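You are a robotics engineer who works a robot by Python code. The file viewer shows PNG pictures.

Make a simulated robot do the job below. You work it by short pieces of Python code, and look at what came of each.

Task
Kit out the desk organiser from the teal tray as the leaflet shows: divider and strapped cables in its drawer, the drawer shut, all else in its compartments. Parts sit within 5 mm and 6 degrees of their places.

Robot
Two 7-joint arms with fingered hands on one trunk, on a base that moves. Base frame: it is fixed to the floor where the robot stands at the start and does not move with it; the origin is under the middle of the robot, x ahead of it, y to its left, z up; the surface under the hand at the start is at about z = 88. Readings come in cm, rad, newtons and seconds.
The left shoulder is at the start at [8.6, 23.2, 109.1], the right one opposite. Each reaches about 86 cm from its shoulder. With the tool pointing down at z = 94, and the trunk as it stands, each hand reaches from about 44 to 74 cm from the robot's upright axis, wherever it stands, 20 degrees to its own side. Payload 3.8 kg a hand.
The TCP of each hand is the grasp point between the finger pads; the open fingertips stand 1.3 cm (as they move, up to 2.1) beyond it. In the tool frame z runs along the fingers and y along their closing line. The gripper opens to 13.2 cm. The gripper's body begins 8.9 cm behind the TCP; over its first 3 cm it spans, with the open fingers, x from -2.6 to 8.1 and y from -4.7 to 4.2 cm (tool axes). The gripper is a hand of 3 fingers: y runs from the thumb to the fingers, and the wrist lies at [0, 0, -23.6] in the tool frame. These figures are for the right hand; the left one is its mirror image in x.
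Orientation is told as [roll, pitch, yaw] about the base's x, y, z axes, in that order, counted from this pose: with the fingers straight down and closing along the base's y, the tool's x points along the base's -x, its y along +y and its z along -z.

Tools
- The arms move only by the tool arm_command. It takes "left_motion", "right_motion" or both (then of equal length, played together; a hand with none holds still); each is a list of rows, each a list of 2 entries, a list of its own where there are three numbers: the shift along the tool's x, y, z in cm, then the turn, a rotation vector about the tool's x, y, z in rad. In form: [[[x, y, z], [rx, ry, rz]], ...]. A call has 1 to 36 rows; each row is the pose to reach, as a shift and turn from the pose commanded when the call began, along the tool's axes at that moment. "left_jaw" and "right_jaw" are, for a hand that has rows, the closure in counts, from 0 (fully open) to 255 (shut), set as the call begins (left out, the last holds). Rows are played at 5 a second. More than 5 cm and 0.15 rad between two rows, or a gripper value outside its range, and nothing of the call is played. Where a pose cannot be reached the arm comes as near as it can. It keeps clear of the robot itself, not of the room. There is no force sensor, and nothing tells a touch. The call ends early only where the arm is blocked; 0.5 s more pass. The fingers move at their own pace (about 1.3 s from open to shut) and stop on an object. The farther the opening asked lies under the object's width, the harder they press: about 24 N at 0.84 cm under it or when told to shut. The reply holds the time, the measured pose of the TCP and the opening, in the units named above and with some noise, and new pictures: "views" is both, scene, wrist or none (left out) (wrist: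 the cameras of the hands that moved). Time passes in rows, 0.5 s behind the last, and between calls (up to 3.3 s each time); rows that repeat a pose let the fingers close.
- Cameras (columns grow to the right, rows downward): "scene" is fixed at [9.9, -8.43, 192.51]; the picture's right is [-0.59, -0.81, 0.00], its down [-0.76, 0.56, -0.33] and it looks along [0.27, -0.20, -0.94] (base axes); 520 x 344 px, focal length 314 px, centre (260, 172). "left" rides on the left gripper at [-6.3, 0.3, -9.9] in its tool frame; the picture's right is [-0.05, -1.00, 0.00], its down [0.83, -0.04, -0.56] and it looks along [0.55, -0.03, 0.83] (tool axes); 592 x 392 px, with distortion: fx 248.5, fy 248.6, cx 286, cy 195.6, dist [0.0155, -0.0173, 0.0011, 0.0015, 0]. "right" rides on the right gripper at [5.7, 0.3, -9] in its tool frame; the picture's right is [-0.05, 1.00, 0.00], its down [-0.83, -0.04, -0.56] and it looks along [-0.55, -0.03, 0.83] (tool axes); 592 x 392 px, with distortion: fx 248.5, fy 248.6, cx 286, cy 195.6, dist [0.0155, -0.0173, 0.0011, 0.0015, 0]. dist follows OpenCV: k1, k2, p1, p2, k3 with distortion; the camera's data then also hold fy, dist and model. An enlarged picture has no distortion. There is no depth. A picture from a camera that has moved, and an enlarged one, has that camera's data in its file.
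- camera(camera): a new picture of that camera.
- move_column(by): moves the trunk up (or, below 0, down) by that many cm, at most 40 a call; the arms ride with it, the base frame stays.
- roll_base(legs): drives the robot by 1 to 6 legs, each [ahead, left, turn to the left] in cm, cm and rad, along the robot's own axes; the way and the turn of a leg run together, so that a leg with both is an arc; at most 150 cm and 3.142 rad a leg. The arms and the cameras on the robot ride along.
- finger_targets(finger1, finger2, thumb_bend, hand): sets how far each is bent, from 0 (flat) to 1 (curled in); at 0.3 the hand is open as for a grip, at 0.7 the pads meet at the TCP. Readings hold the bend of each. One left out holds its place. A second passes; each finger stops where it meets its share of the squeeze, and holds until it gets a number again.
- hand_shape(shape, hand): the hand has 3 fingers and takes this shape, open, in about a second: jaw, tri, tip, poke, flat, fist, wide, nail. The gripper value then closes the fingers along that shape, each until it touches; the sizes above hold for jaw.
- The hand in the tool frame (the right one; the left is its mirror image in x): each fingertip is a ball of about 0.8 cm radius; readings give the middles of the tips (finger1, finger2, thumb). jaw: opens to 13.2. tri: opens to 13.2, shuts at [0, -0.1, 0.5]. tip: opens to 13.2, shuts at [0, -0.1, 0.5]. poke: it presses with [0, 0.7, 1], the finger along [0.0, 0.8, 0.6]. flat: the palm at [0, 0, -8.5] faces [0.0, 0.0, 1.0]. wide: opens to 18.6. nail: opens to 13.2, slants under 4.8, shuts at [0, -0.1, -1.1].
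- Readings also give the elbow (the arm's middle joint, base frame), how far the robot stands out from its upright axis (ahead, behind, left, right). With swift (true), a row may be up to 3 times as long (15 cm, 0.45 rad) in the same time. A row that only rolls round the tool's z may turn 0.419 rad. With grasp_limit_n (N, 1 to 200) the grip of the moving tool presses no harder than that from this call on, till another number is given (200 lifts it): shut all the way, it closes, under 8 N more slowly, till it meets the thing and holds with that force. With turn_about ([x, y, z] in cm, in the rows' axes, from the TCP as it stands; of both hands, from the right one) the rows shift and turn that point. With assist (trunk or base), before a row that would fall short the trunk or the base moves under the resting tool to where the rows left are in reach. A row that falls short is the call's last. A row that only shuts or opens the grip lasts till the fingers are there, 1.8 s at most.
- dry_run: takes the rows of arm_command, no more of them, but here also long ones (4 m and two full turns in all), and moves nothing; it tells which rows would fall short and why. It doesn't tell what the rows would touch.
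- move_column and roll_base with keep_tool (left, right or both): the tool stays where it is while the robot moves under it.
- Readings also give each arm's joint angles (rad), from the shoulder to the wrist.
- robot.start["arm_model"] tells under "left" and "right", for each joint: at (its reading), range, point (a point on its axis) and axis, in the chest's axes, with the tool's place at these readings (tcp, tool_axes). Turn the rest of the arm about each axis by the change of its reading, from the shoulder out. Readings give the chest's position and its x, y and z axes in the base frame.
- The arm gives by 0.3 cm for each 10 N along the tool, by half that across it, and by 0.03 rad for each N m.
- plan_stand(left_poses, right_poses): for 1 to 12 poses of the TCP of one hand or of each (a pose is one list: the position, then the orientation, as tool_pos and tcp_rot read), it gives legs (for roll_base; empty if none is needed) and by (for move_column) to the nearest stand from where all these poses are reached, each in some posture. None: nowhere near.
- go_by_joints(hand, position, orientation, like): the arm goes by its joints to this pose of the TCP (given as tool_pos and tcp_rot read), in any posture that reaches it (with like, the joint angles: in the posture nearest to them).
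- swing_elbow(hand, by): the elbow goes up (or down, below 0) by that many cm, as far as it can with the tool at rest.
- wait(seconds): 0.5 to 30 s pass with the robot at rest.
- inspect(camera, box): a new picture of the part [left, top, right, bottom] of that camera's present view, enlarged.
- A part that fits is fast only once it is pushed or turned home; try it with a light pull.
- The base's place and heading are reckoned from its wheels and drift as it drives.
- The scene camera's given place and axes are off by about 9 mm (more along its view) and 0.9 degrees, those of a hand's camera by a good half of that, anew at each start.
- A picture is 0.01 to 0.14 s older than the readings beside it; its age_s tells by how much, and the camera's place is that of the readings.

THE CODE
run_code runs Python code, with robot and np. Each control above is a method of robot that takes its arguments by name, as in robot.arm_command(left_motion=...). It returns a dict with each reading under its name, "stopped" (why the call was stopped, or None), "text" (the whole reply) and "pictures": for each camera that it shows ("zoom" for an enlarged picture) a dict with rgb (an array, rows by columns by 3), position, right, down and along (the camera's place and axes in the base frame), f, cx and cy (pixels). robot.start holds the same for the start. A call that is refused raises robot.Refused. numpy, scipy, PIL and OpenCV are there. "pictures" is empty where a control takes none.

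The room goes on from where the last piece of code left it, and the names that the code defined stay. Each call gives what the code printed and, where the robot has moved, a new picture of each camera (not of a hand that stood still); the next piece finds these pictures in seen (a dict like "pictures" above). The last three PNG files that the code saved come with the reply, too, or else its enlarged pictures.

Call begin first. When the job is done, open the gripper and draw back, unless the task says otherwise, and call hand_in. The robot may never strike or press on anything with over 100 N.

Request:
begin()

```text
The code runs in /workdir/runs/start0.
clock: 0.0
left_tool_pos: [36.97, -3.29, 113.07]
left_tcp_rot: [-0.001, 0.0, 0.0]
left_gripper_width: 13.17
left_shape: jaw
left_bend: [0.3, 0.3, 0.3]
left_fingertips: [[-1.28, 7.36, 0.52], [1.2, 7.34, 0.44], [0.03, -7.54, 0.32]]
left_joint angles: [2.505, 0.672, -1.08, 1.59, -1.026, 1.894, 0.066]
left_elbow: [36.41, 24.5, 125.7]
right_tool_pos: [30.79, -43.5, 114.22]
right_tcp_rot: [0.001, -0.002, -0.002]
right_gripper_width: 13.18
right_shape: jaw
right_bend: [0.3, 0.3, 0.3]
right_fingertips: [[1.19, 7.45, 0.52], [-1.18, 7.38, 0.47], [0.04, -7.56, 0.36]]
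right_joint angles: [1.216, 2.395, -0.339, 1.801, 2.354, -1.873, -1.306]
right_elbow: [3.23, -48.74, 127.09]
trunk travel left (down, up): [-37.5, 10.7]
robot x, y, heading: [-0.06, -0.12, -0.005]
stands out: [45.8, 28.0, 31.1, 56.2]
chest position: [4.13, 0.03, 107.4]
chest axes: [[0.8929, 0.0, -0.4503], [0.0, 1.0, 0.0], [0.4503, 0.0, 0.8929]]
at 0 s; pictures: scene, right, left
```

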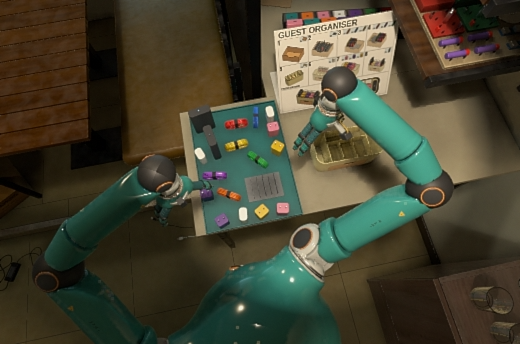

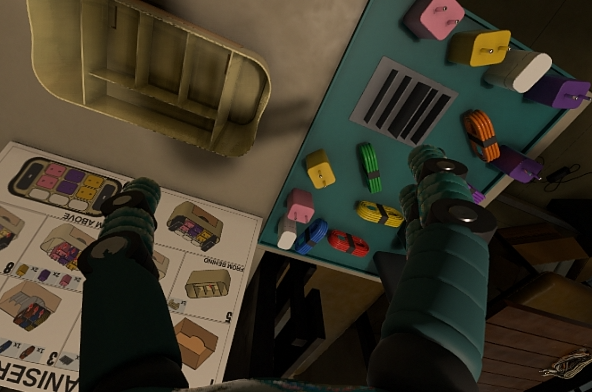

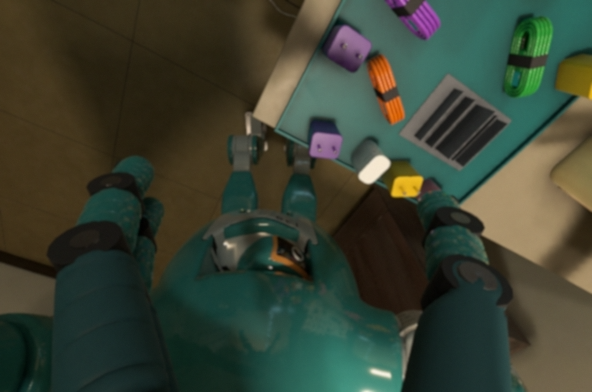

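```python
import os, json
from PIL import Image
print(robot.start.keys())
print(robot.start['text'])
print(robot.start['arm_model'])
for k,v in robot.start['pictures'].items():
    print(k, {a:(b if a!='rgb' else b.shape) for a,b in v.items()})
r=robot.inspect(camera='scene', box=[268,5,408,115])
print({a:(b if a!='rgb' else b.shape) for a,b in r['pictures']['zoom'].items()})
r=robot.inspect(camera='scene', box=[170,90,310,240])
r=robot.inspect(camera='right', box=[0,130,270,392])
```

```text
dict_keys(['stopped', 'text', 'clock', 'left_tool_pos', 'left_tcp_rot', 'left_gripper_width', 'left_shape', 'left_bend', 'left_fingertips', 'left_joint angles', 'left_elbow', 'right_tool_pos', 'right_tcp_rot', 'right_gripper_width', 'right_shape', 'right_bend', 'right_fingertips', 'right_joint angles', 'right_elbow', 'trunk travel left (down, up)', 'robot x, y, heading', 'stands out', 'chest position', 'chest axes', 'pictures', 'arm_model'])
clock: 0.0
left_tool_pos: [36.97, -3.29, 113.07]
left_tcp_rot: [-0.001, 0.0, 0.0]
left_gripper_width: 13.17
left_shape: jaw
left_bend: [0.3, 0.3, 0.3]
left_fingertips: [[-1.28, 7.36, 0.52], [1.2, 7.34, 0.44], [0.03, -7.54, 0.32]]
left_joint angles: [2.505, 0.672, -1.08, 1.59, -1.026, 1.894, 0.066]
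left_elbow: [36.41, 24.5, 125.7]
right_tool_pos: [30.79, -43.5, 114.22]
right_tcp_rot: [0.001, -0.002, -0.002]
right_gripper_width: 13.18
right_shape: jaw
right_bend: [0.3, 0.3, 0.3]
right_fingertips: [[1.19, 7.45, 0.52], [-1.18, 7.38, 0.47], [0.04, -7.56, 0.36]]
right_joint angles: [1.216, 2.395, -0.339, 1.801, 2.354, -1.873, -1.306]
right_elbow: [3.23, -48.74, 127.09]
trunk travel left (down, up): [-37.5, 10.7]
robot x, y, heading: [-0.06, -0.12, -0.005]
stands out: [45.8, 28.0, 31.1, 56.2]
chest position: [4.13, 0.03, 107.4]
chest axes: [[0.8929, 0.0, -0.4503], [0.0, 1.0, 0.0], [0.4503, 0.0, 0.8929]]
{'left': {'at': [2.5042, 0.67265, -1.07966, 1.59017, -1.02556, 1.89438, 0.06615], 'range': [[-1.15192, 2.96706], [-0.40143, 2.56563], [-2.56563, 2.56563], [0.03491, 2.51327], [-2.86234, 2.86234], [-2.00713, 2.00713], [-3.00197, 3.00197]], 'point': [[2.0, 17.39, 0.0], [3.21, 23.2, 3.51], [8.58, 24.43, 11.47], [20.53, 24.5, 30.84], [20.27, 15.81, 35.73], [16.25, -3.34, 40.91], [18.72, -3.34, 35.99]], 'axis': [[0.0, -0.9553, -0.2955], [-0.8036, -0.1759, 0.5686], [-0.5543, -0.1267, -0.8226], [0.8108, -0.3053, -0.4993], [0.1986, 0.9461, -0.256], [0.8912, -0.0657, 0.4488], [-0.4497, 0.0, 0.8932]], 'slides': [False, False, False, False, False, False, False], 'tcp': [26.88, -3.34, 19.8], 'tool_axes': [[-0.8932, -0.0004, -0.4497], [-0.0003, 1.0, -0.0002], [0.4497, 0.0, -0.8932]]}, 'right': {'at': [1.21702, 2.39389, -0.33807, 1.80135, 2.35462, -1.87274, -1.30516], 'range': [[-1.15192, 2.96706], [-0.40143, 2.56563], [-2.56563, 2.56563], [0.03491, 2.51327], [-2.86234, 2.86234], [-2.00713, 2.00713], [-3.00197, 3.00197]], 'point': [[2.0, -17.39, 0.0], [3.91, -23.9, 1.27], [-0.62, -31.41, 5.35], [-9.43, -48.71, 17.22], [-3.83, -48.53, 25.47], [10.09, -43.48, 39.27], [12.57, -43.48, 34.36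]], 'axis': [[0.0, -0.9553, 0.2955], [-0.3464, -0.2772, -0.8962], [-0.4686, -0.7765, 0.4213], [-0.6517, 0.6258, 0.4285], [0.6877, 0.2493, 0.6819], [0.2335, -0.9652, 0.1174], [0.4519, 0.0009, -0.8921]], 'slides': [False, False, False, False, False, False, False], 'tcp': [20.77, -43.46, 18.18], 'tool_axes': [[-0.8921, 0.0012, -0.4519], [0.0007, 1.0, 0.0013], [0.4519, 0.0009, -0.8921]]}}
scene {'position': array([  9.9 ,  -8.43, 192.51]), 'right': array([-0.5911, -0.8066,  0.    ]), 'down': array([-0.7613,  0.5579, -0.3305]), 'along': array([ 0.2666, -0.1953, -0.9438]), 'f': 314.3, 'cx': 260.0, 'cy': 172.0, 'age_s': 0.063, 'rgb': (344, 520, 3)}
right {'position': array([ 25.16, -43.1 , 123.28]), 'right': array([0.0546, 0.9985, 0.0016]), 'down': array([ 0.8297, -0.0462,  0.5564]), 'along': array([ 0.5556, -0.029 , -0.8309]), 'f': 248.5, 'cx': 286.0, 'cy': 195.6, 'fy': 248.6, 'dist': array([ 0.0155, -0.0173,  0.0011,  0.0015,  0.    ]), 'model': 'radial', 'age_s': 0.027, 'rgb': (392, 592, 3)}
left {'position': array([ 43.22,  -2.94, 122.89]), 'right': array([ 5.290e-02, -9.986e-01, -6.000e-04]), 'down': array([-0.8288, -0.0443,  0.5577]), 'along': array([-0.5569, -0.0291, -0.8301]), 'f': 248.5, 'cx': 286.0, 'cy': 195.6, 'fy': 248.6, 'dist': array([ 0.0155, -0.0173,  0.0011,  0.0015,  0.    ]), 'model': 'radial', 'age_s': 0.05, 'rgb': (392, 592, 3)}
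{'position': array([  9.9 ,  -8.43, 192.51]), 'right': array([-0.5911, -0.8066,  0.    ]), 'down': array([-0.7613,  0.5579, -0.3305]), 'along': array([ 0.2666, -0.1953, -0.9438]), 'f': 983.0, 'cx': 16.1, 'cy': 522.3, 'age_s': 0.063, 'rgb': (344, 520, 3)}
at 0 s; pictures: 002_zoom.png, 003_zoom.png, 004_zoom.png
```

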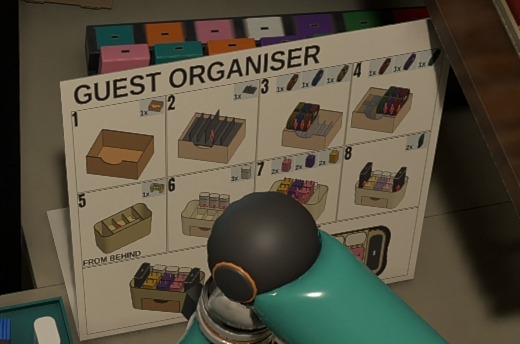

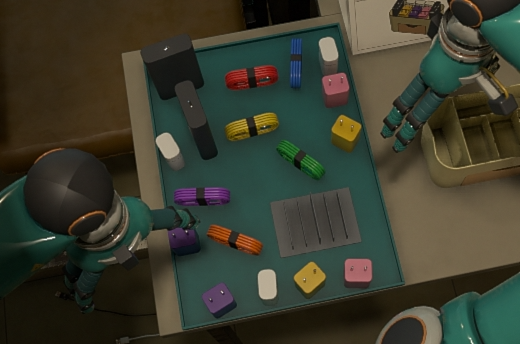

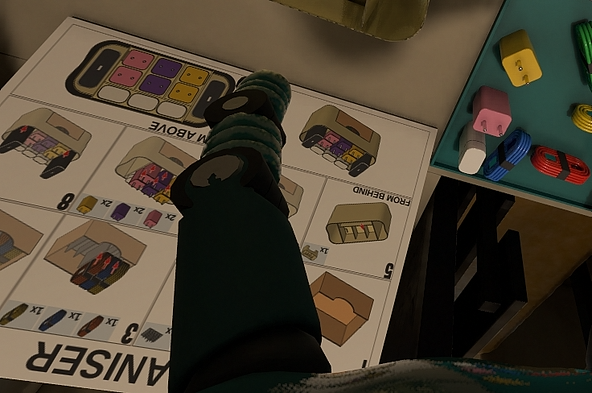

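```python
import cv2
from scipy.spatial.transform import Rotation as Rot, Slerp
np.set_printoptions(precision=2, suppress=True, linewidth=150)
R0=np.diag([-1.,1,-1])
def rpy2R(rpy): return Rot.from_euler('xyz',rpy).as_matrix()@R0
def R2rpy(R): return Rot.from_matrix(R@R0.T).as_euler('xyz')
def ray(p,u,v):
    x=(u-p['cx'])/p['f']; y=(v-p['cy'])/p.get('fy',p['f'])
    if p.get('dist') is not None:
        K=np.array([[p['f'],0,p['cx']],[0,p.get('fy',p['f']),p['cy']],[0,0,1]])
        x,y=cv2.undistortPoints(np.array([[[u,v]]],float),K,np.array(p['dist'],float))[0,0]
    d=np.array(p['along'])+x*np.array(p['right'])+y*np.array(p['down'])
    return np.array(p['position'],float),d/np.linalg.norm(d)
def onz(p,u,v,z):
    o,d=ray(p,u,v); return o+d*(z-o[2])/d[2]
def proj(p,X):
    X=np.atleast_2d(np.array(X,float))-np.array(p['position'])
    c=np.stack([X@np.array(p['right']),X@np.array(p['down']),X@np.array(p['along'])],1)
    x=c[:,0]/c[:,2];y=c[:,1]/c[:,2]
    if p.get('dist') is not None:
        k1,k2,p1,p2,k3=p['dist']; r2=x*x+y*y; f=1+k1*r2+k2*r2*r2+k3*r2**3
        x,y=x*f+2*p1*x*y+p2*(r2+2*x*x), y*f+p1*(r2+2*y*y)+2*p2*x*y
    return np.stack([p['cx']+p['f']*x,p['cy']+p.get('fy',p['f'])*y],1)
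def tri(obs):
    A=np.zeros((3,3));b=np.zeros(3)
    for p,u,v in obs:
        o,d=ray(p,u,v);M=np.eye(3)-np.outer(d,d);A+=M;b+=M@o
    X=np.linalg.solve(A,b)
    res=[np.linalg.norm((np.eye(3)-np.outer(ray(p,u,v)[1],ray(p,u,v)[1]))@(X-ray(p,u,v)[0])) for p,u,v in obs]
    return X,np.array(res)
S0=robot.start['pictures']
sc=S0['scene']
for n,uv in dict(trayTL=(188,110),trayTR=(277,99),trayBR=(302,213),trayBL=(205,235),org1=(312,145),org2=(380,150),leafBL=(279,113),leafBR=(390,94),tableBL=(196,236),tableBR=(400,200)).items():
    print(n,onz(sc,*uv,88))
for n,a,b in [('trayBR',(302,213),None)]: pass
print(tri([(sc,277,99),(S0['right'],258,243)]))
print(tri([(sc,205,235),(S0['right'],590,82),(S0['left'],275,130)]))
print(tri([(sc,261,209),(S0['right'],492,49),(S0['left'],406,186)]))
print(os.getcwd(), os.listdir('.'))
```

```text
trayTL [ 75.58 -22.77  88.  ]
trayTR [ 59.49 -52.85  88.  ]
trayBR [ 19.25 -32.82  88.  ]
trayBL [32.4  -2.46 88.  ]
org1 [ 36.64 -51.43  88.  ]
org2 [ 20.59 -69.99  88.  ]
leafBL [ 54.2  -49.77  88.  ]
leafBR [ 35.49 -89.36  88.  ]
tableBL [33.87  0.1  88.  ]
tableBR [  2.97 -62.65  88.  ]
(array([ 57.58, -50.67,  90.86]), array([0.95, 0.95]))
(array([32.11, -2.45, 88.31]), array([0.22, 0.82, 0.99]))
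(array([ 27.2 , -21.27,  93.51]), array([0.57, 0.95, 1.45]))
/workdir/runs/start0 ['now.json', '.link', '.new', '.mark', '.shown', 'printed.txt', 'pics']
at 0 s; pictures: none, as the robot has not moved
```

```python
ST={}
def upd(r):
    for k,v in r.items():
        if k not in('pictures','text'): ST[k]=v
    return r
upd(robot.start)
def pose(h): return np.array(ST[h+'_tool_pos'],float), rpy2R(ST[h+'_tcp_rot'])
CMD={h:pose(h) for h in('left','right')}
def sync(h=None):
    for k in ([h] if h else ['left','right']): CMD[k]=pose(k)
def Ry(yaw_deg,pitch=0,roll=0): return rpy2R(np.radians([roll,pitch,yaw_deg]))
def mkrows(h,wps,step=4.0,astep=0.12,hold=0):
    p0,Rr=CMD[h]; rows=[]; pp,RR=p0,Rr
    for wp in wps:
        p=np.array(wp[0],float) if wp[0] is not None else pp; R=wp[1] if wp[1] is not None else RR
        s=wp[2] if len(wp)>2 else step
        rv=Rot.from_matrix(RR.T@R).as_rotvec()
        n=max(1,int(np.ceil(max(np.linalg.norm(p-pp)/s,np.linalg.norm(rv)/astep)-1e-6)))
        for i in range(1,n+1):
            t=i/n; pi=pp+(p-pp)*t; Ri=RR@Rot.from_rotvec(rv*t).as_matrix()
            rows.append((pi,Ri))
        pp,RR=p,R
    rows+= [rows[-1]]*hold
    return rows
def rel(h,rows):
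    p0,Rr=CMD[h]
    return [[(Rr.T@(p-p0)).tolist(),Rot.from_matrix(Rr.T@R).as_rotvec().tolist()] for p,R in rows]
def go(h,wps,step=4.0,astep=0.12,hold=0,jaw=None,views=None,quiet=False,**kw):
    rows=mkrows(h,wps,step,astep,hold); r=None
    while rows:
        ch,rows=rows[:36],rows[36:]
        a={h+'_motion':rel(h,ch)}; a.update(kw)
        if jaw is not None: a[h+'_jaw']=int(round(jaw))
        if views and not rows: a['views']=views
        r=upd(robot.arm_command(**a))
        CMD[h]=ch[-1]
        p,R=pose(h)
        e=p-ch[-1][0]; ea=Rot.from_matrix(R@ch[-1][1].T).as_rotvec()
        if r['stopped']:
            print('STOPPED',r['stopped']); print(r['text']); sync(h); return r
    if not quiet: print(h,'at',p,'rpy',np.degrees(R2rpy(R)),'err',e,np.degrees(ea),'w',ST[h+'_gripper_width'])
    return r
def dry(h,wps):
    rows=[]; pp,RR=CMD[h]
    for wp in wps:
        pp=np.array(wp[0],float) if wp[0] is not None else pp; RR=wp[1] if wp[1] is not None else RR
        rows.append((pp,RR))
    r=robot.dry_run(**{h+'_motion':rel(h,rows)}); print(r['text']); return r
def save(p,name,scale=1,rot=0,gain=1.0):
    im=p['rgb'] if isinstance(p,dict) else p
    if gain!=1.0: im=(255*(im/255.)**(1/gain)).astype(np.uint8)
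    im=np.ascontiguousarray(np.rot90(im,rot))
    if scale!=1: im=cv2.resize(im,None,fx=scale,fy=scale,interpolation=cv2.INTER_CUBIC)
    Image.fromarray(im).save(name)
dry('right',[((16,-50,114),Ry(-26))])
```

```text
right hand would fall short: row 1 (row 1: joint 2, 6 at its end (1 is at the shoulder); short by 5.8 cm and 0.157 rad; another posture of the arm reaches the last pose; with assist the robot looks for a place from which the rows are in reach)
right fingertips at the last pose, as now bent (base frame): [[18.2, -42.8, 113.6], [20.4, -43.8, 113.6], [12.8, -56.7, 113.7]]
at 0 s; pictures: scene
```

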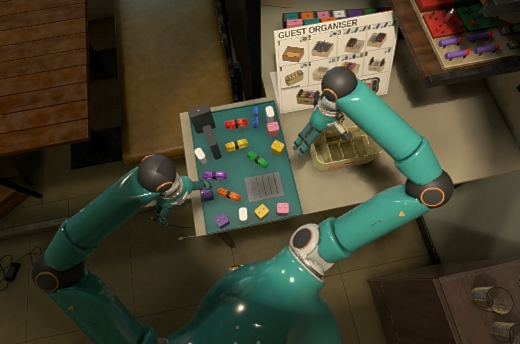

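```python
AM=robot.start['arm_model']
def chest(): return np.array(ST['chest position'],float), np.array(ST['chest axes'],float).T
def fk_c(h,q,full=False):
    m=AM[h]; Rr=np.eye(3); t=np.zeros(3); pts=[];axs=[]
    for i in range(7):
        a=np.array(m['axis'][i]);a=a/np.linalg.norm(a);p=np.array(m['point'][i])
        pts.append(Rr@p+t);axs.append(Rr@a)
        Ri=Rot.from_rotvec(a*(q[i]-m['at'][i])).as_matrix()
        t=t+Rr@(p-Ri@p); Rr=Rr@Ri
    P=Rr@np.array(m['tcp'])+t; R=Rr@np.array(m['tool_axes']).T
    return (P,R,np.array(pts),np.array(axs)) if full else (P,R)
def fk(h,q,ch=None):
    c,C=ch or chest(); P,R=fk_c(h,q); return c+C@P, C@R
for h in('left','right'):
    P,R=fk(h,ST[h+'_joint angles']); print(P,R2rpy(R))
def ik(h,p,R,q0,ch=None,it=80,center=0.0):
    c,C=ch or chest(); pc=C.T@(np.array(p,float)-c); Rc=C.T@R
    rg=np.array(AM[h]['range']); q=np.array(q0,float).copy(); mid=rg.mean(1); hw=(rg[:,1]-rg[:,0])/2
    for k in range(it):
        P,Rr,pts,axs=fk_c(h,q,True)
        e=np.r_[(pc-P)/30,Rot.from_matrix(Rc@Rr.T).as_rotvec()]
        if np.linalg.norm(e)<2e-4 and (center==0 or k>30): break
        J=np.r_[np.cross(axs,P-pts).T/30,axs.T]
        Ji=J.T@np.linalg.inv(J@J.T+1e-3*np.eye(6))
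        dq=Ji@e
        if center and k<it-15: dq+=(np.eye(7)-np.linalg.pinv(J)@J)@(-center*((q-mid)/hw)**3)
        dq*=min(1,0.4/(np.abs(dq).max()+1e-9))
        q=np.clip(q+dq,rg[:,0]+0.01,rg[:,1]-0.01)
    P,Rr,pts,axs=fk_c(h,q,True)
    err=np.linalg.norm(np.r_[(pc-P)/30,Rot.from_matrix(Rc@Rr.T).as_rotvec()])
    marg=np.minimum(q-rg[:,0],rg[:,1]-q).min()
    return q,err,marg,c+C@pts[3]
dry('right',[((33,-55,122),Ry(-26,-35))]);
dry('right',[((38,-58,118),Ry(-26,-35))]);
print(Ry(-26,-35))
```

```text
[ 37.04  -3.34 112.98] [-0. -0. -0.]
[ 30.84 -43.48 114.27] [-0. -0. -0.]
every row is in reach
right fingertips at the last pose, as now bent (base frame): [[35.7, -48.0, 121.0], [37.4, -48.9, 122.4], [30.0, -61.8, 121.8]]
every row is in reach
right fingertips at the last pose, as now bent (base frame): [[40.7, -51.0, 117.0], [42.4, -51.9, 118.4], [35.0, -64.8, 117.8]]
[[-0.74  0.44  0.52]
 [ 0.36  0.9  -0.25]
 [-0.57  0.   -0.82]]
at 0 s; pictures: scene
```

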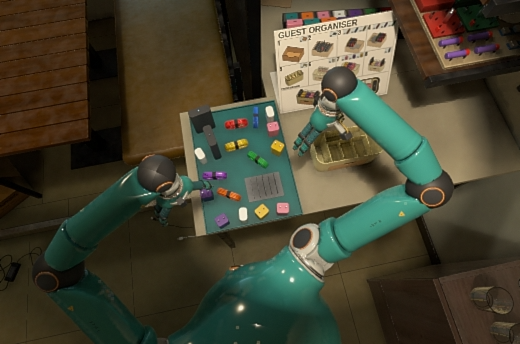

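```python
r=go('right',[((32,-60,121),Ry(-26,-35))],views='both')
save(r['pictures']['right'],'a.png',2,2,1.4)
```

```text
right at [ 31.98 -59.91 121.21] rpy [ -0.23 -34.95 -25.95] err [-0.02  0.09  0.21] [-0.15  0.13 -0.09] w 13.18
at 2 s; pictures: scene, right, a.png
```

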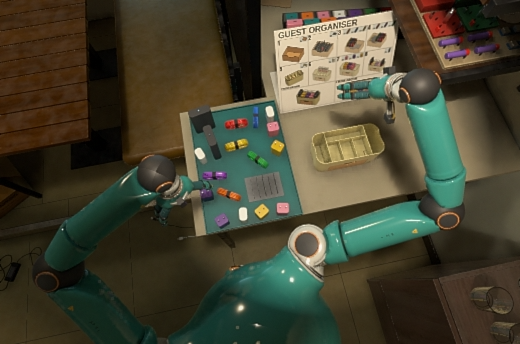

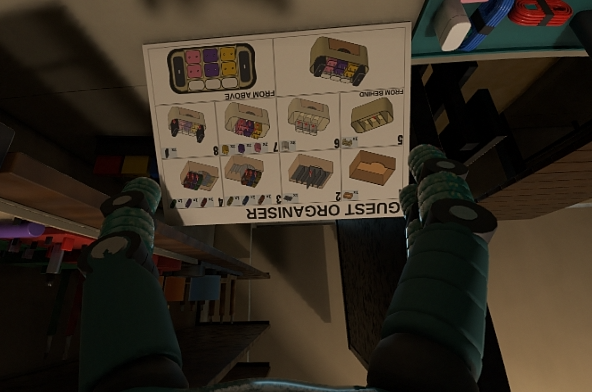

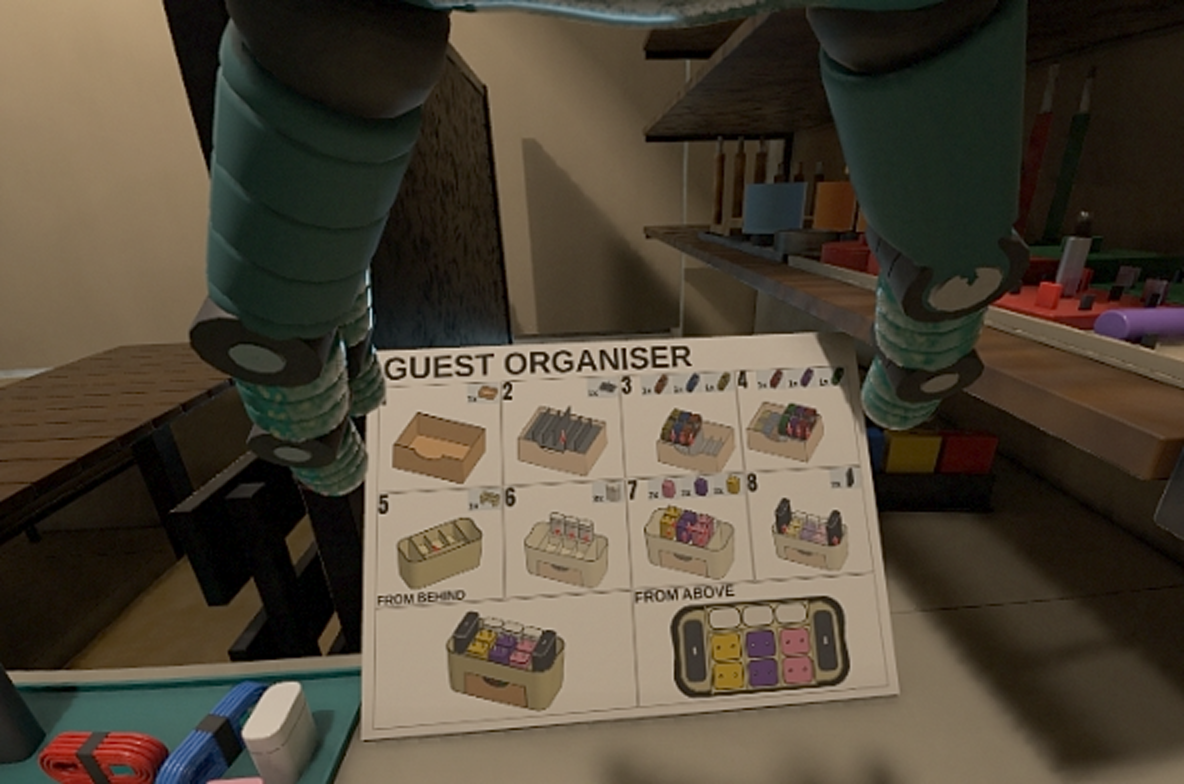

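```python
def zoom(cam,box):
    r=upd(robot.inspect(camera=cam,box=[float(b) for b in box])); return r['pictures']['zoom']
def mosaic(ims,cols):
    ims=list(ims)
    while len(ims)%cols: ims.append(np.zeros_like(ims[0]))
    return np.vstack([np.hstack(ims[i:i+cols]) for i in range(0,len(ims),cols)])
Z=[zoom('right',b) for b in ([335,145,410,210],[275,145,345,210],[215,148,285,215],[158,150,228,215])]
save(mosaic([np.rot90(z['rgb'],2) for z in Z],2),'a.png',1.3,0,1.5)
Z=[zoom('right',b) for b in ([335,92,410,150],[275,92,345,152],[212,95,282,157],[152,98,222,162])]
save(mosaic([np.rot90(z['rgb'],2) for z in Z],2),'b.png',1.3,0,1.5)
Z=[zoom('right',b) for b in ([290,28,390,94],[160,35,262,101])]
save(mosaic([np.rot90(z['rgb'],2) for z in Z],2),'c.png',1.3,0,1.5)
```

```text
at 2 s; pictures: a.png, b.png, c.png
```

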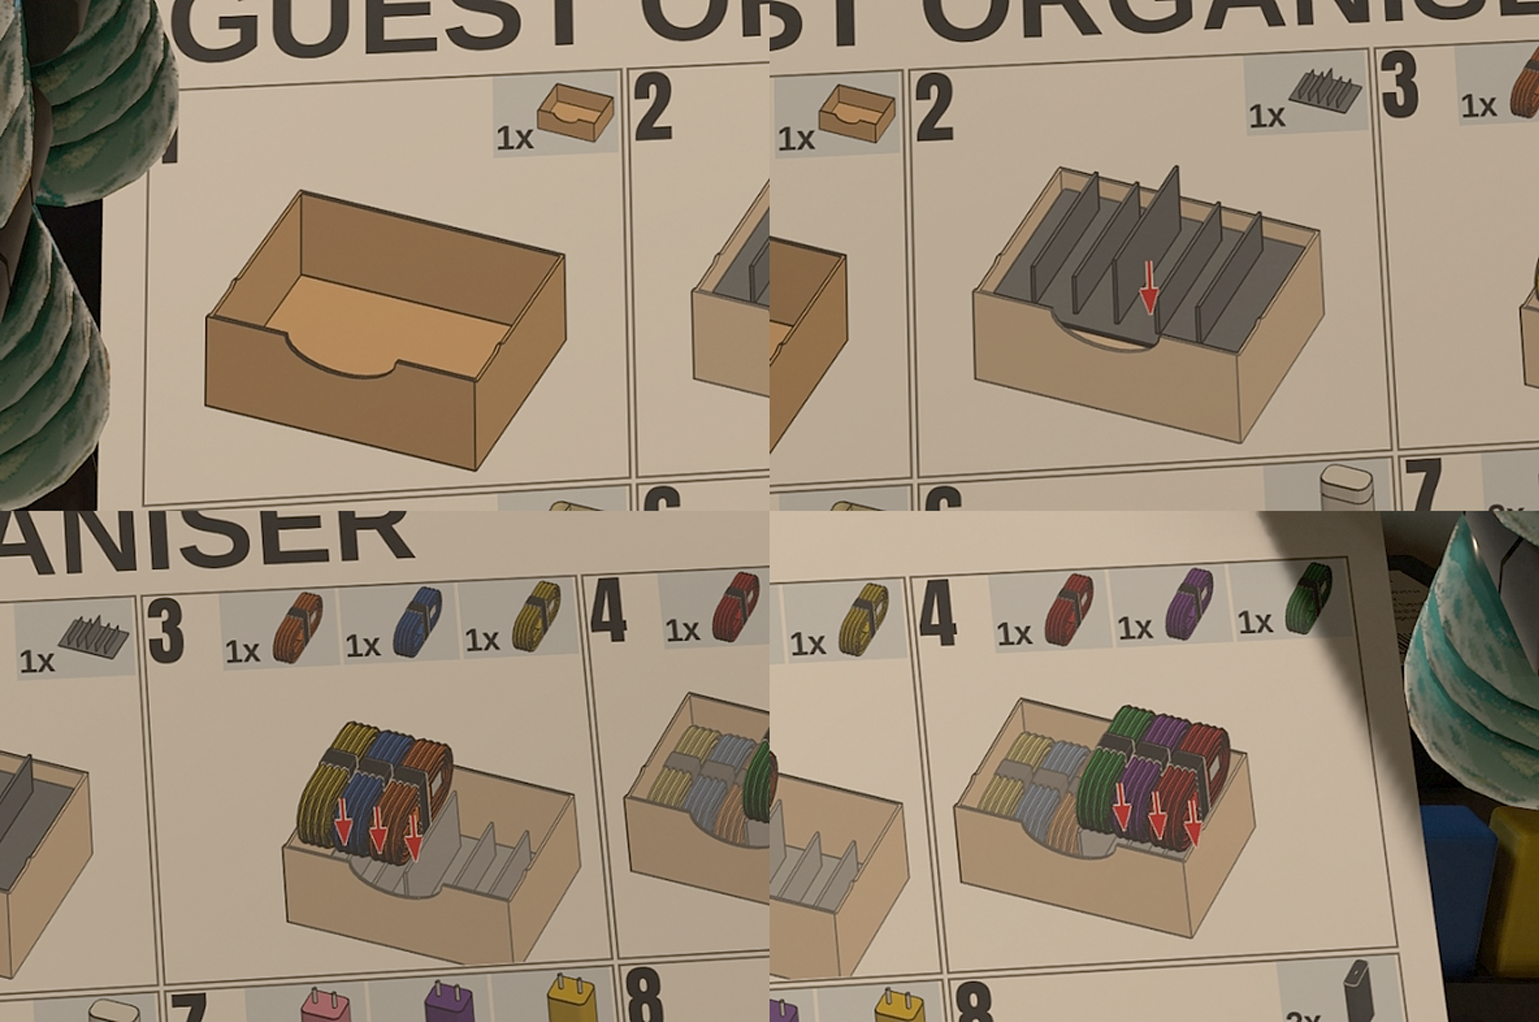

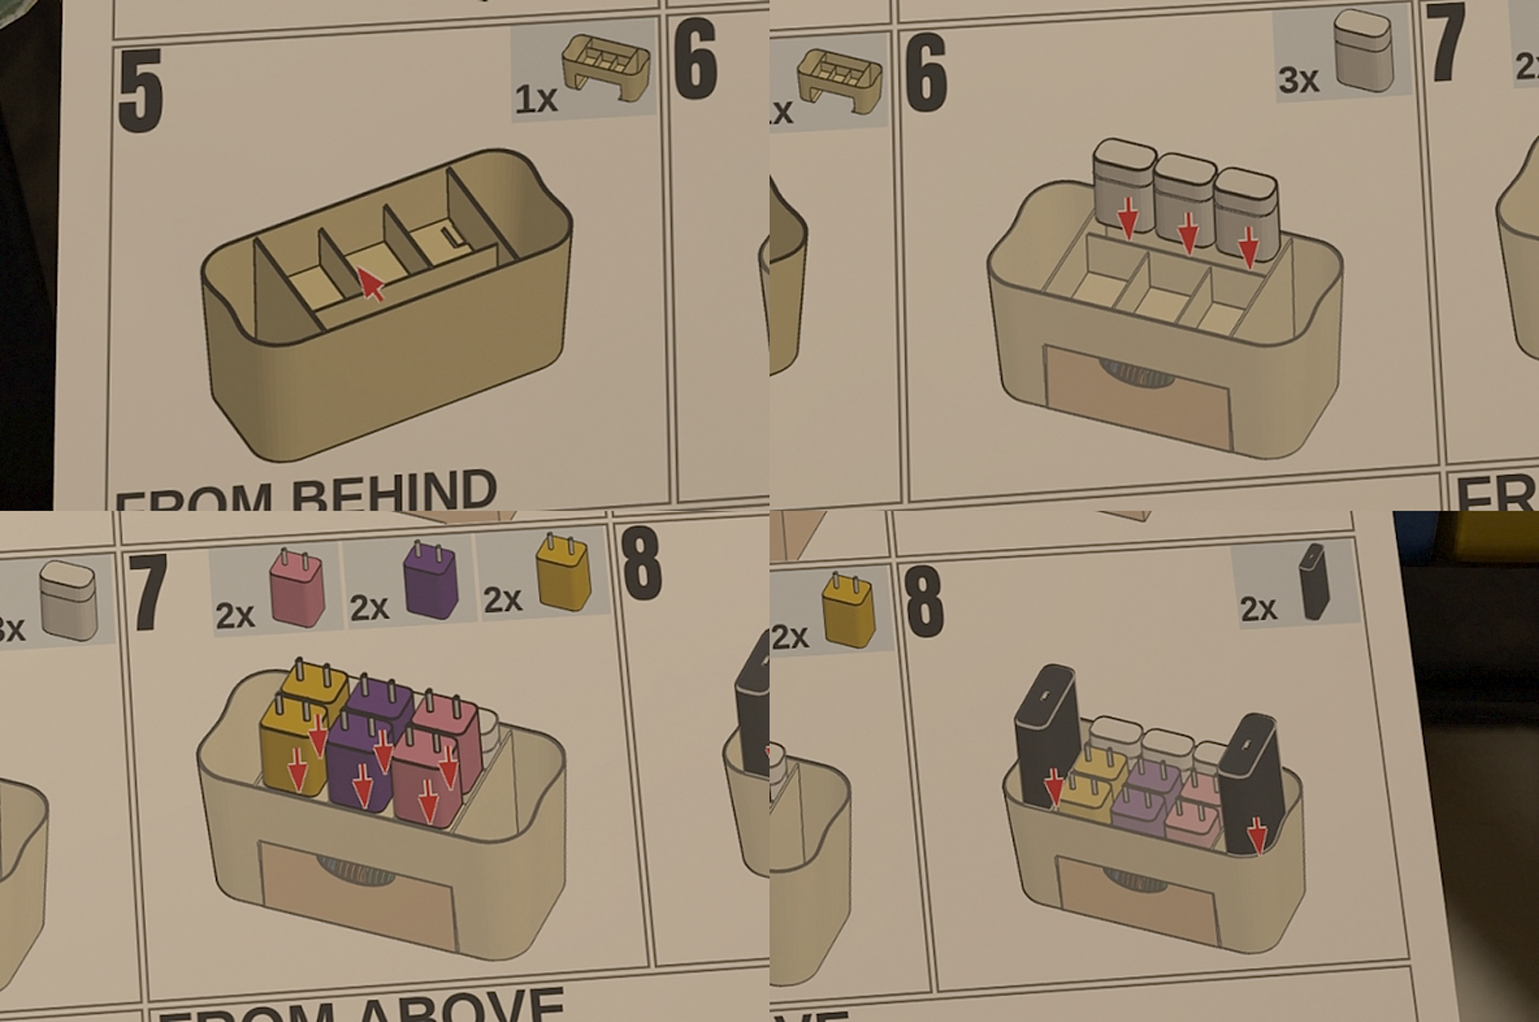

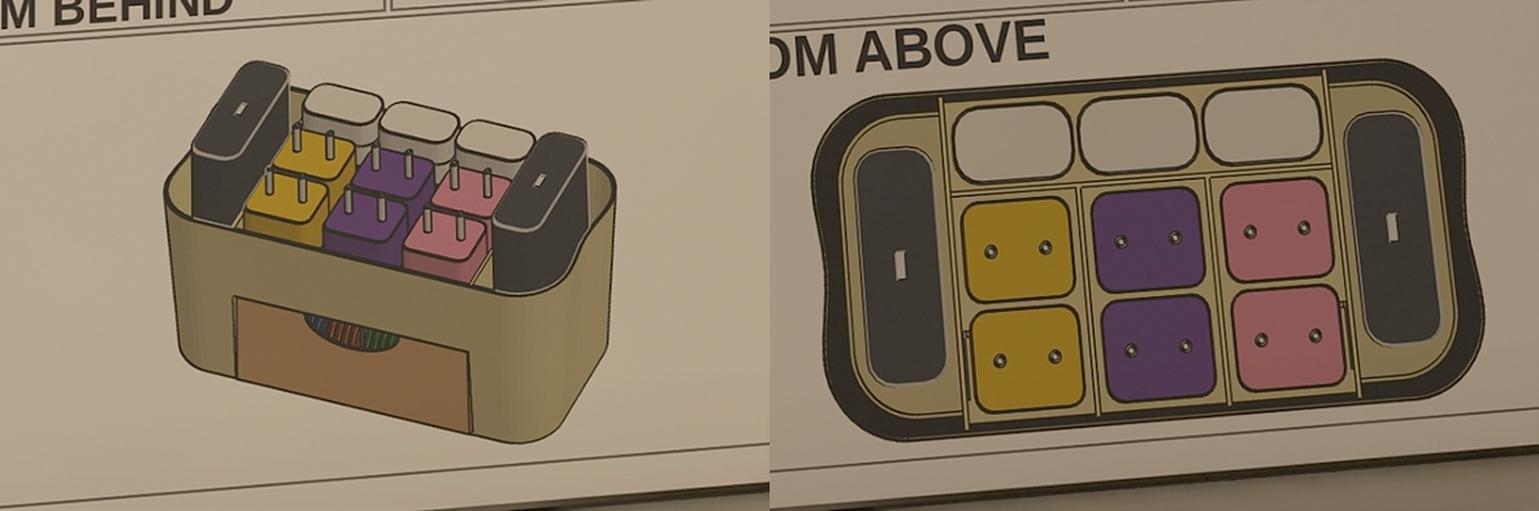

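```python
Z1=zoom('scene',[303,112,393,180]); save(Z1,'a.png',2,0,1.3)
Z2=zoom('scene',[183,96,290,168]); save(Z2,'b.png',2,0,1.3)
Z3=zoom('scene',[193,163,305,238]); save(Z3,'c.png',2,0,1.3)
```

```text
at 2 s; pictures: a.png, b.png, c.png
```

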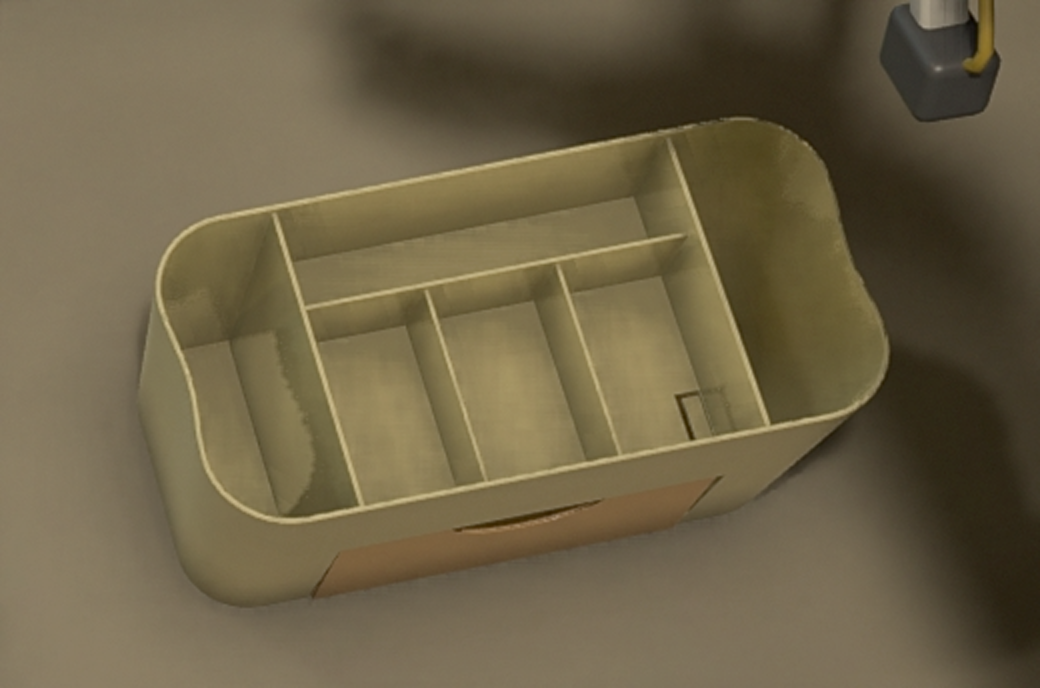

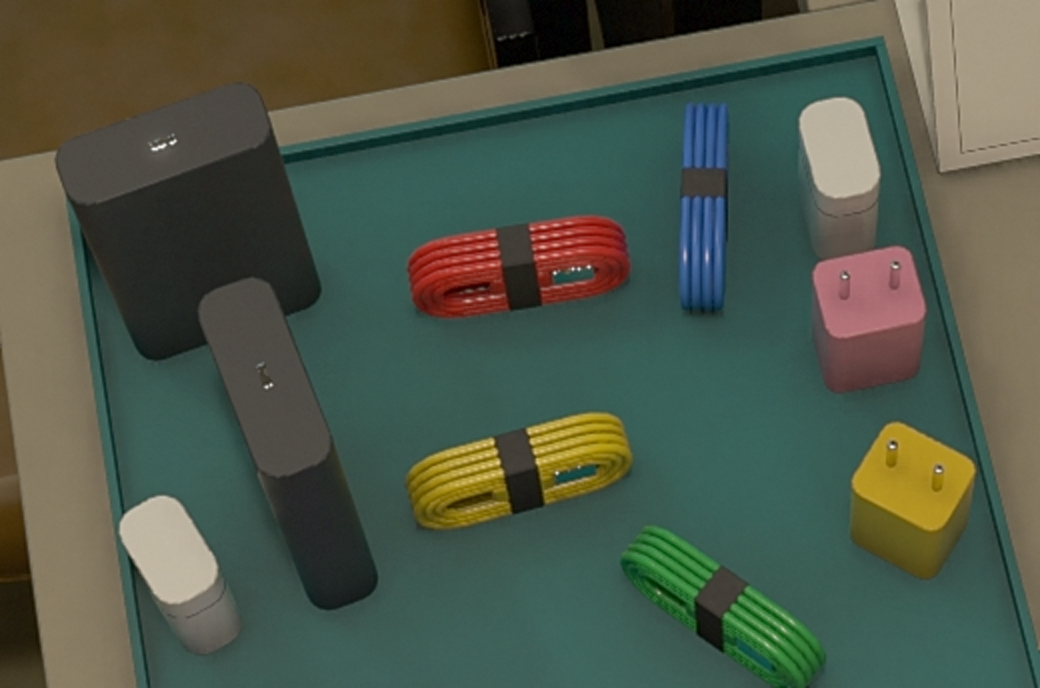

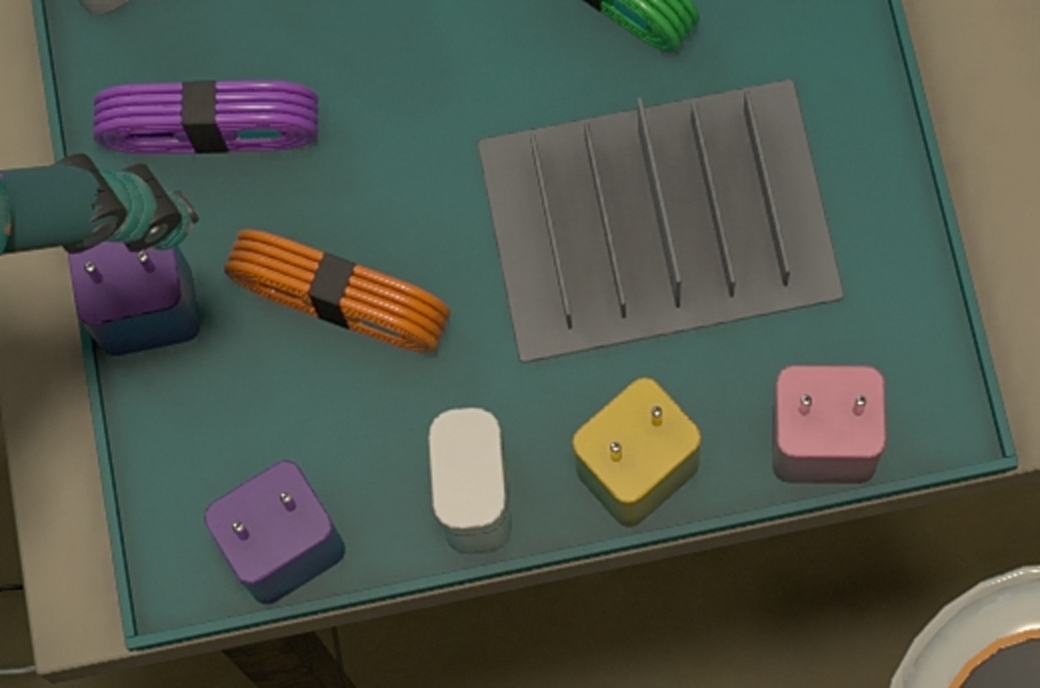

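```python
sc=seen['scene']
for z in (60,75,90):
    print(z,[onz(sc,*uv,z) for uv in [(368,278),(515,262),(385,340)]])
def Zp(Z,u,v,s=2): return ((u+0.5)/s-0.5,(v+0.5)/s-0.5)
for n,uv,z in [('drBL',(313,597),88),('drBR',(675,526),88),('drTL',(340,550),92.5),('drTR',(722,477),92.5),('wallFL',(360,504),98),('wallFR',(767,425),98),('wallBL',(274,214),98),('wallBR',(669,137),98)]:
    print(n,onz(Z1,*Zp(Z1,*uv),z))
for n,uv in [('a',(480,142)),('b',(792,81)),('c',(843,297)),('d',(522,361)),('trayFL',(128,647)),('trayFR',(1016,465)),('tableFL',(38,672)),('tableF',(1038,470))]:
    print(n,onz(Z3,*Zp(Z3,*uv),88.3))
r=robot.camera(camera='left'); save(r['pictures']['left'],'a.png',2,0,1.5)
save(sc,'b.png',2.5,0,1.8)
```

```text
60 [array([-14.37, -44.13,  60.  ]), array([-45.09, -96.47,  60.  ]), array([-34.5, -34.2,  60. ])]
75 [array([-11.62, -40.09,  75.  ]), array([-38.87, -86.51,  75.  ]), array([-29.47, -31.28,  75.  ])]
90 [array([ -8.87, -36.05,  90.  ]), array([-32.64, -76.54,  90.  ]), array([-24.45, -28.36,  90.  ])]
drBL [ 25.66 -49.49  88.  ]
drBR [ 20.17 -61.46  88.  ]
drTL [ 25.73 -49.53  92.5 ]
drTR [ 20.1  -61.66  92.5 ]
wallFL [ 25.67 -48.8   98.  ]
wallFR [ 20.01 -61.13  98.  ]
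wallBL [ 35.14 -53.19  98.  ]
wallBR [ 29.56 -65.6   98.  ]
a [ 40.6  -24.25  88.3 ]
b [ 35.55 -35.31  88.3 ]
c [ 27.63 -31.66  88.3 ]
d [ 32.72 -20.57  88.3 ]
trayFL [32.52 -3.07 88.3 ]
trayFR [ 18.86 -32.89  88.3 ]
tableFL [33.68  0.01 88.3 ]
tableF [ 18.24 -33.42  88.3 ]
at 2 s; pictures: a.png, b.png
```

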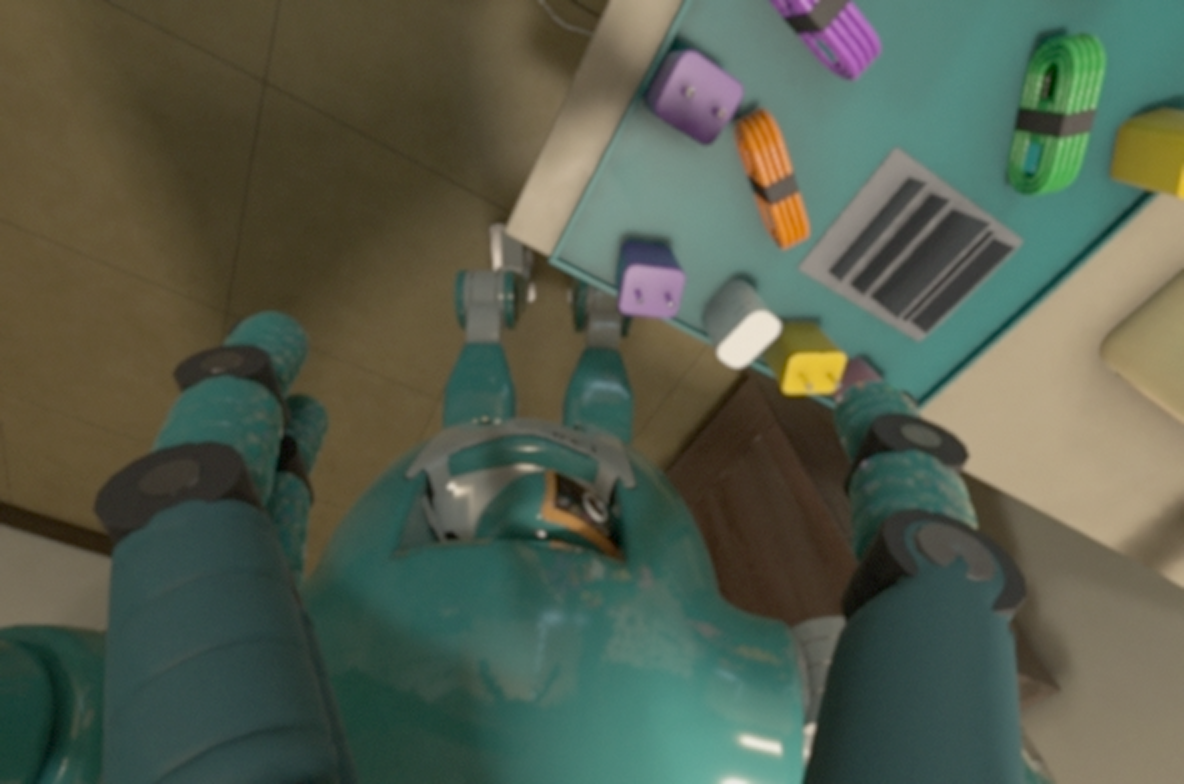

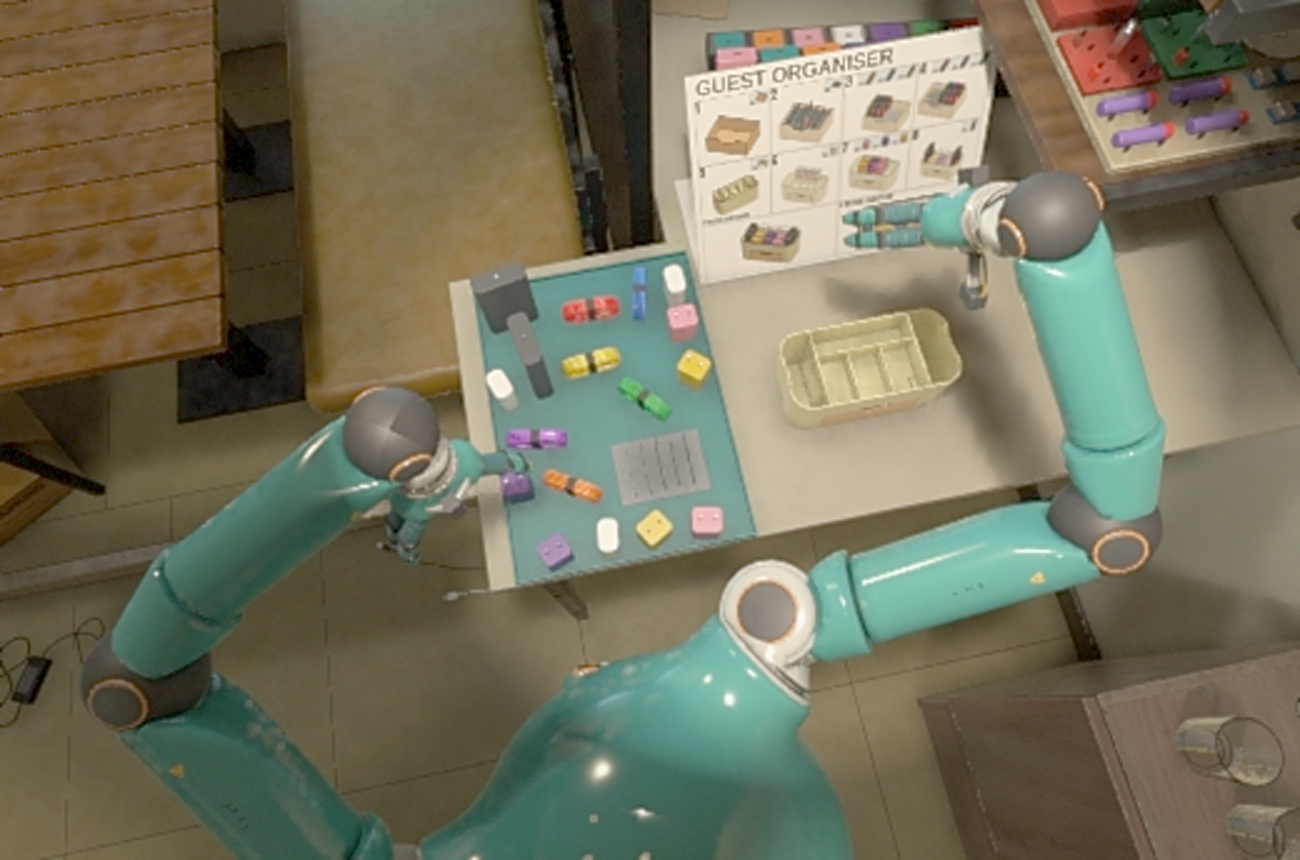

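```python
dry('right',[((34,-45,120),Ry(-10,-15)),((42,-26,116),Ry(0))]);
r=go('right',[((34,-45,120),Ry(-10,-15)),((42,-26,116),Ry(0))])
r=go('left',[((42,20,115),Ry(0))])
r=upd(robot.move_column(by=10)); print(r['text']); sync()
```

```text
every row is in reach
right fingertips at the last pose, as now bent (base frame): [[40.8, -18.6, 115.6], [43.2, -18.6, 115.6], [42.0, -33.5, 115.7]]
right at [ 41.98 -25.9  116.07] rpy [-0.06 -0.17 -0.23] err [-0.02  0.1   0.07] [-0.06 -0.17 -0.23] w 13.18
left at [ 42.2   19.85 114.98] rpy [-0.17  0.11  0.  ] err [ 0.2  -0.15 -0.02] [-0.17  0.11  0.  ] w 13.17
clock: 8.2
left_tool_pos: [42.25, 19.93, 124.67]
left_tcp_rot: [-0.002, 0.006, -0.001]
left_gripper_width: 13.17
left_shape: jaw
left_bend: [0.3, 0.3, 0.3]
left_fingertips: [[-1.28, 7.36, 0.52], [1.2, 7.34, 0.44], [0.03, -7.54, 0.32]]
left_joint angles: [2.065, 1.14, -1.121, 1.552, -1.096, 2.016, -0.548]
left_elbow: [26.13, 41.18, 134.6]
right_tool_pos: [41.45, -25.87, 126.94]
right_tcp_rot: [0.002, -0.023, 0.005]
right_gripper_width: 13.18
right_shape: jaw
right_bend: [0.3, 0.3, 0.3]
right_fingertips: [[1.19, 7.45, 0.52], [-1.18, 7.38, 0.47], [0.04, -7.56, 0.36]]
right_joint angles: [-0.63, 2.557, 1.365, 1.332, 2.224, -1.883, -0.923]
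right_elbow: [17.78, -40.7, 139.38]
trunk travel left (down, up): [-47.5, 0.7]
robot x, y, heading: [-0.06, -0.12, -0.005]
stands out: [51.0, 28.0, 48.0, 48.7]
chest position: [-0.81, -0.01, 117.61]
chest axes: [[0.9857, 0.0, -0.1685], [0.0, 1.0, -0.0002], [0.1685, 0.0002, 0.9857]]
at 8 s; pictures: scene, right, left
```

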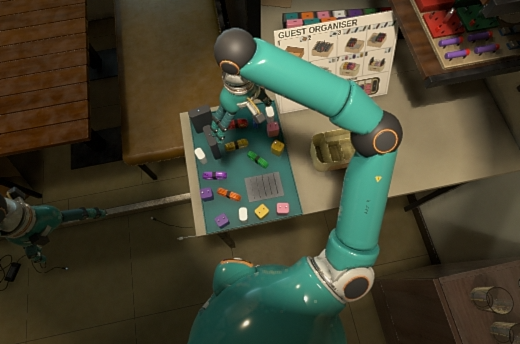

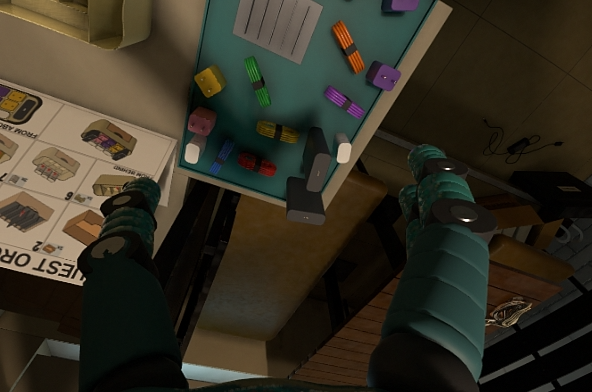

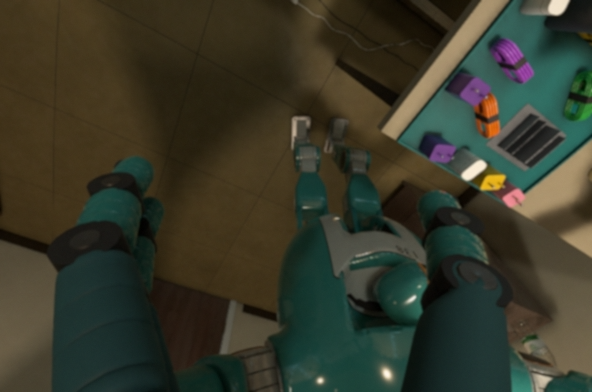

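```python
import time
def fk_fast(h):
    m=AM[h]; A=np.array(m['axis']);A/=np.linalg.norm(A,axis=1)[:,None]; Pn=np.array(m['point']); at=np.array(m['at'])
    K=[np.array([[0,-a[2],a[1]],[a[2],0,-a[0]],[-a[1],a[0],0]]) for a in A]; K2=[k@k for k in K]
    T=np.array(m['tcp']); TA=np.array(m['tool_axes']).T; I=np.eye(3)
    def f(q):
        Rr=I;t=np.zeros(3);pts=np.zeros((7,3));axs=np.zeros((7,3))
        for i in range(7):
            pts[i]=Rr@Pn[i]+t;axs[i]=Rr@A[i]; d=q[i]-at[i]
            Ri=I+np.sin(d)*K[i]+(1-np.cos(d))*K2[i]
            t=t+Rr@(Pn[i]-Ri@Pn[i]);Rr=Rr@Ri
        return Rr@T+t,Rr@TA,pts,axs
    return f
FF={h:fk_fast(h) for h in('left','right')}
def fk_c(h,q,full=False):
    o=FF[h](q); return o if full else o[:2]
t=time.time()
qn=np.array([1.3,1.2,-1.0,1.4,-1.0,1.7,0.0])
for z in (91,98,108):
    print('z',z)
    for x in (72,64,56,48,40,32):
        s=''
        for y in (30,20,10,0,-10,-20,-30,-40):
            q,e,m,el=ik('right',(x,y,z),Ry(0),qn,center=0.15,it=60)
            s+=('%5.2f'%m if e<0.01 else '  -- ')+' '
        print(x,s)
print(time.time()-t)
print(ik('right',(50,-10,98),Ry(0),qn,center=0.15))
```

```text
z 91
72   --    --    --    --    --    --    --    --  
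64   --    --    --    --   0.29  0.58  0.57   --  
56   --    --   0.16  0.52  0.56  0.67  0.66  0.64 
48   --   0.08  0.23  0.20  0.28  0.44  0.67  0.67 
40   --   0.06   --    --   0.02  0.23  0.46  0.59 
32   --   0.01  0.01   --    --   0.02  0.17  0.31 
z 98
72   --    --    --    --    --    --    --    --  
64   --    --    --    --   0.34  0.48  0.47   --  
56   --    --   0.16  0.53  0.57  0.58  0.55  0.52 
48   --   0.15  0.26  0.24  0.31  0.47  0.57  0.54 
40   --   0.09  0.02  0.01  0.07  0.26  0.46  0.57 
32  0.06  0.01  0.01  0.01   --   0.06  0.16  0.31 
z 108
72   --    --    --    --    --    --    --    --  
64   --    --    --    --    --   0.29  0.28   --  
56   --    --    --   0.42  0.45  0.43  0.39  0.35 
48   --    --   0.34  0.32  0.39  0.47  0.40  0.35 
40   --   0.18  0.12  0.11  0.17  0.33  0.39  0.34 
32  0.09  0.03  0.03  0.01  0.01  0.15  0.25  0.39 
2.7410833835601807
(array([ 1.88,  0.83, -1.6 ,  1.55, -1.3 ,  1.36,  2.63]), np.float64(1.351633059047604e-05), np.float64(0.37372531744421256), array([ 33.13, -34.1 , 127.09]))
at 8 s; pictures: none, as the robot has not moved
```

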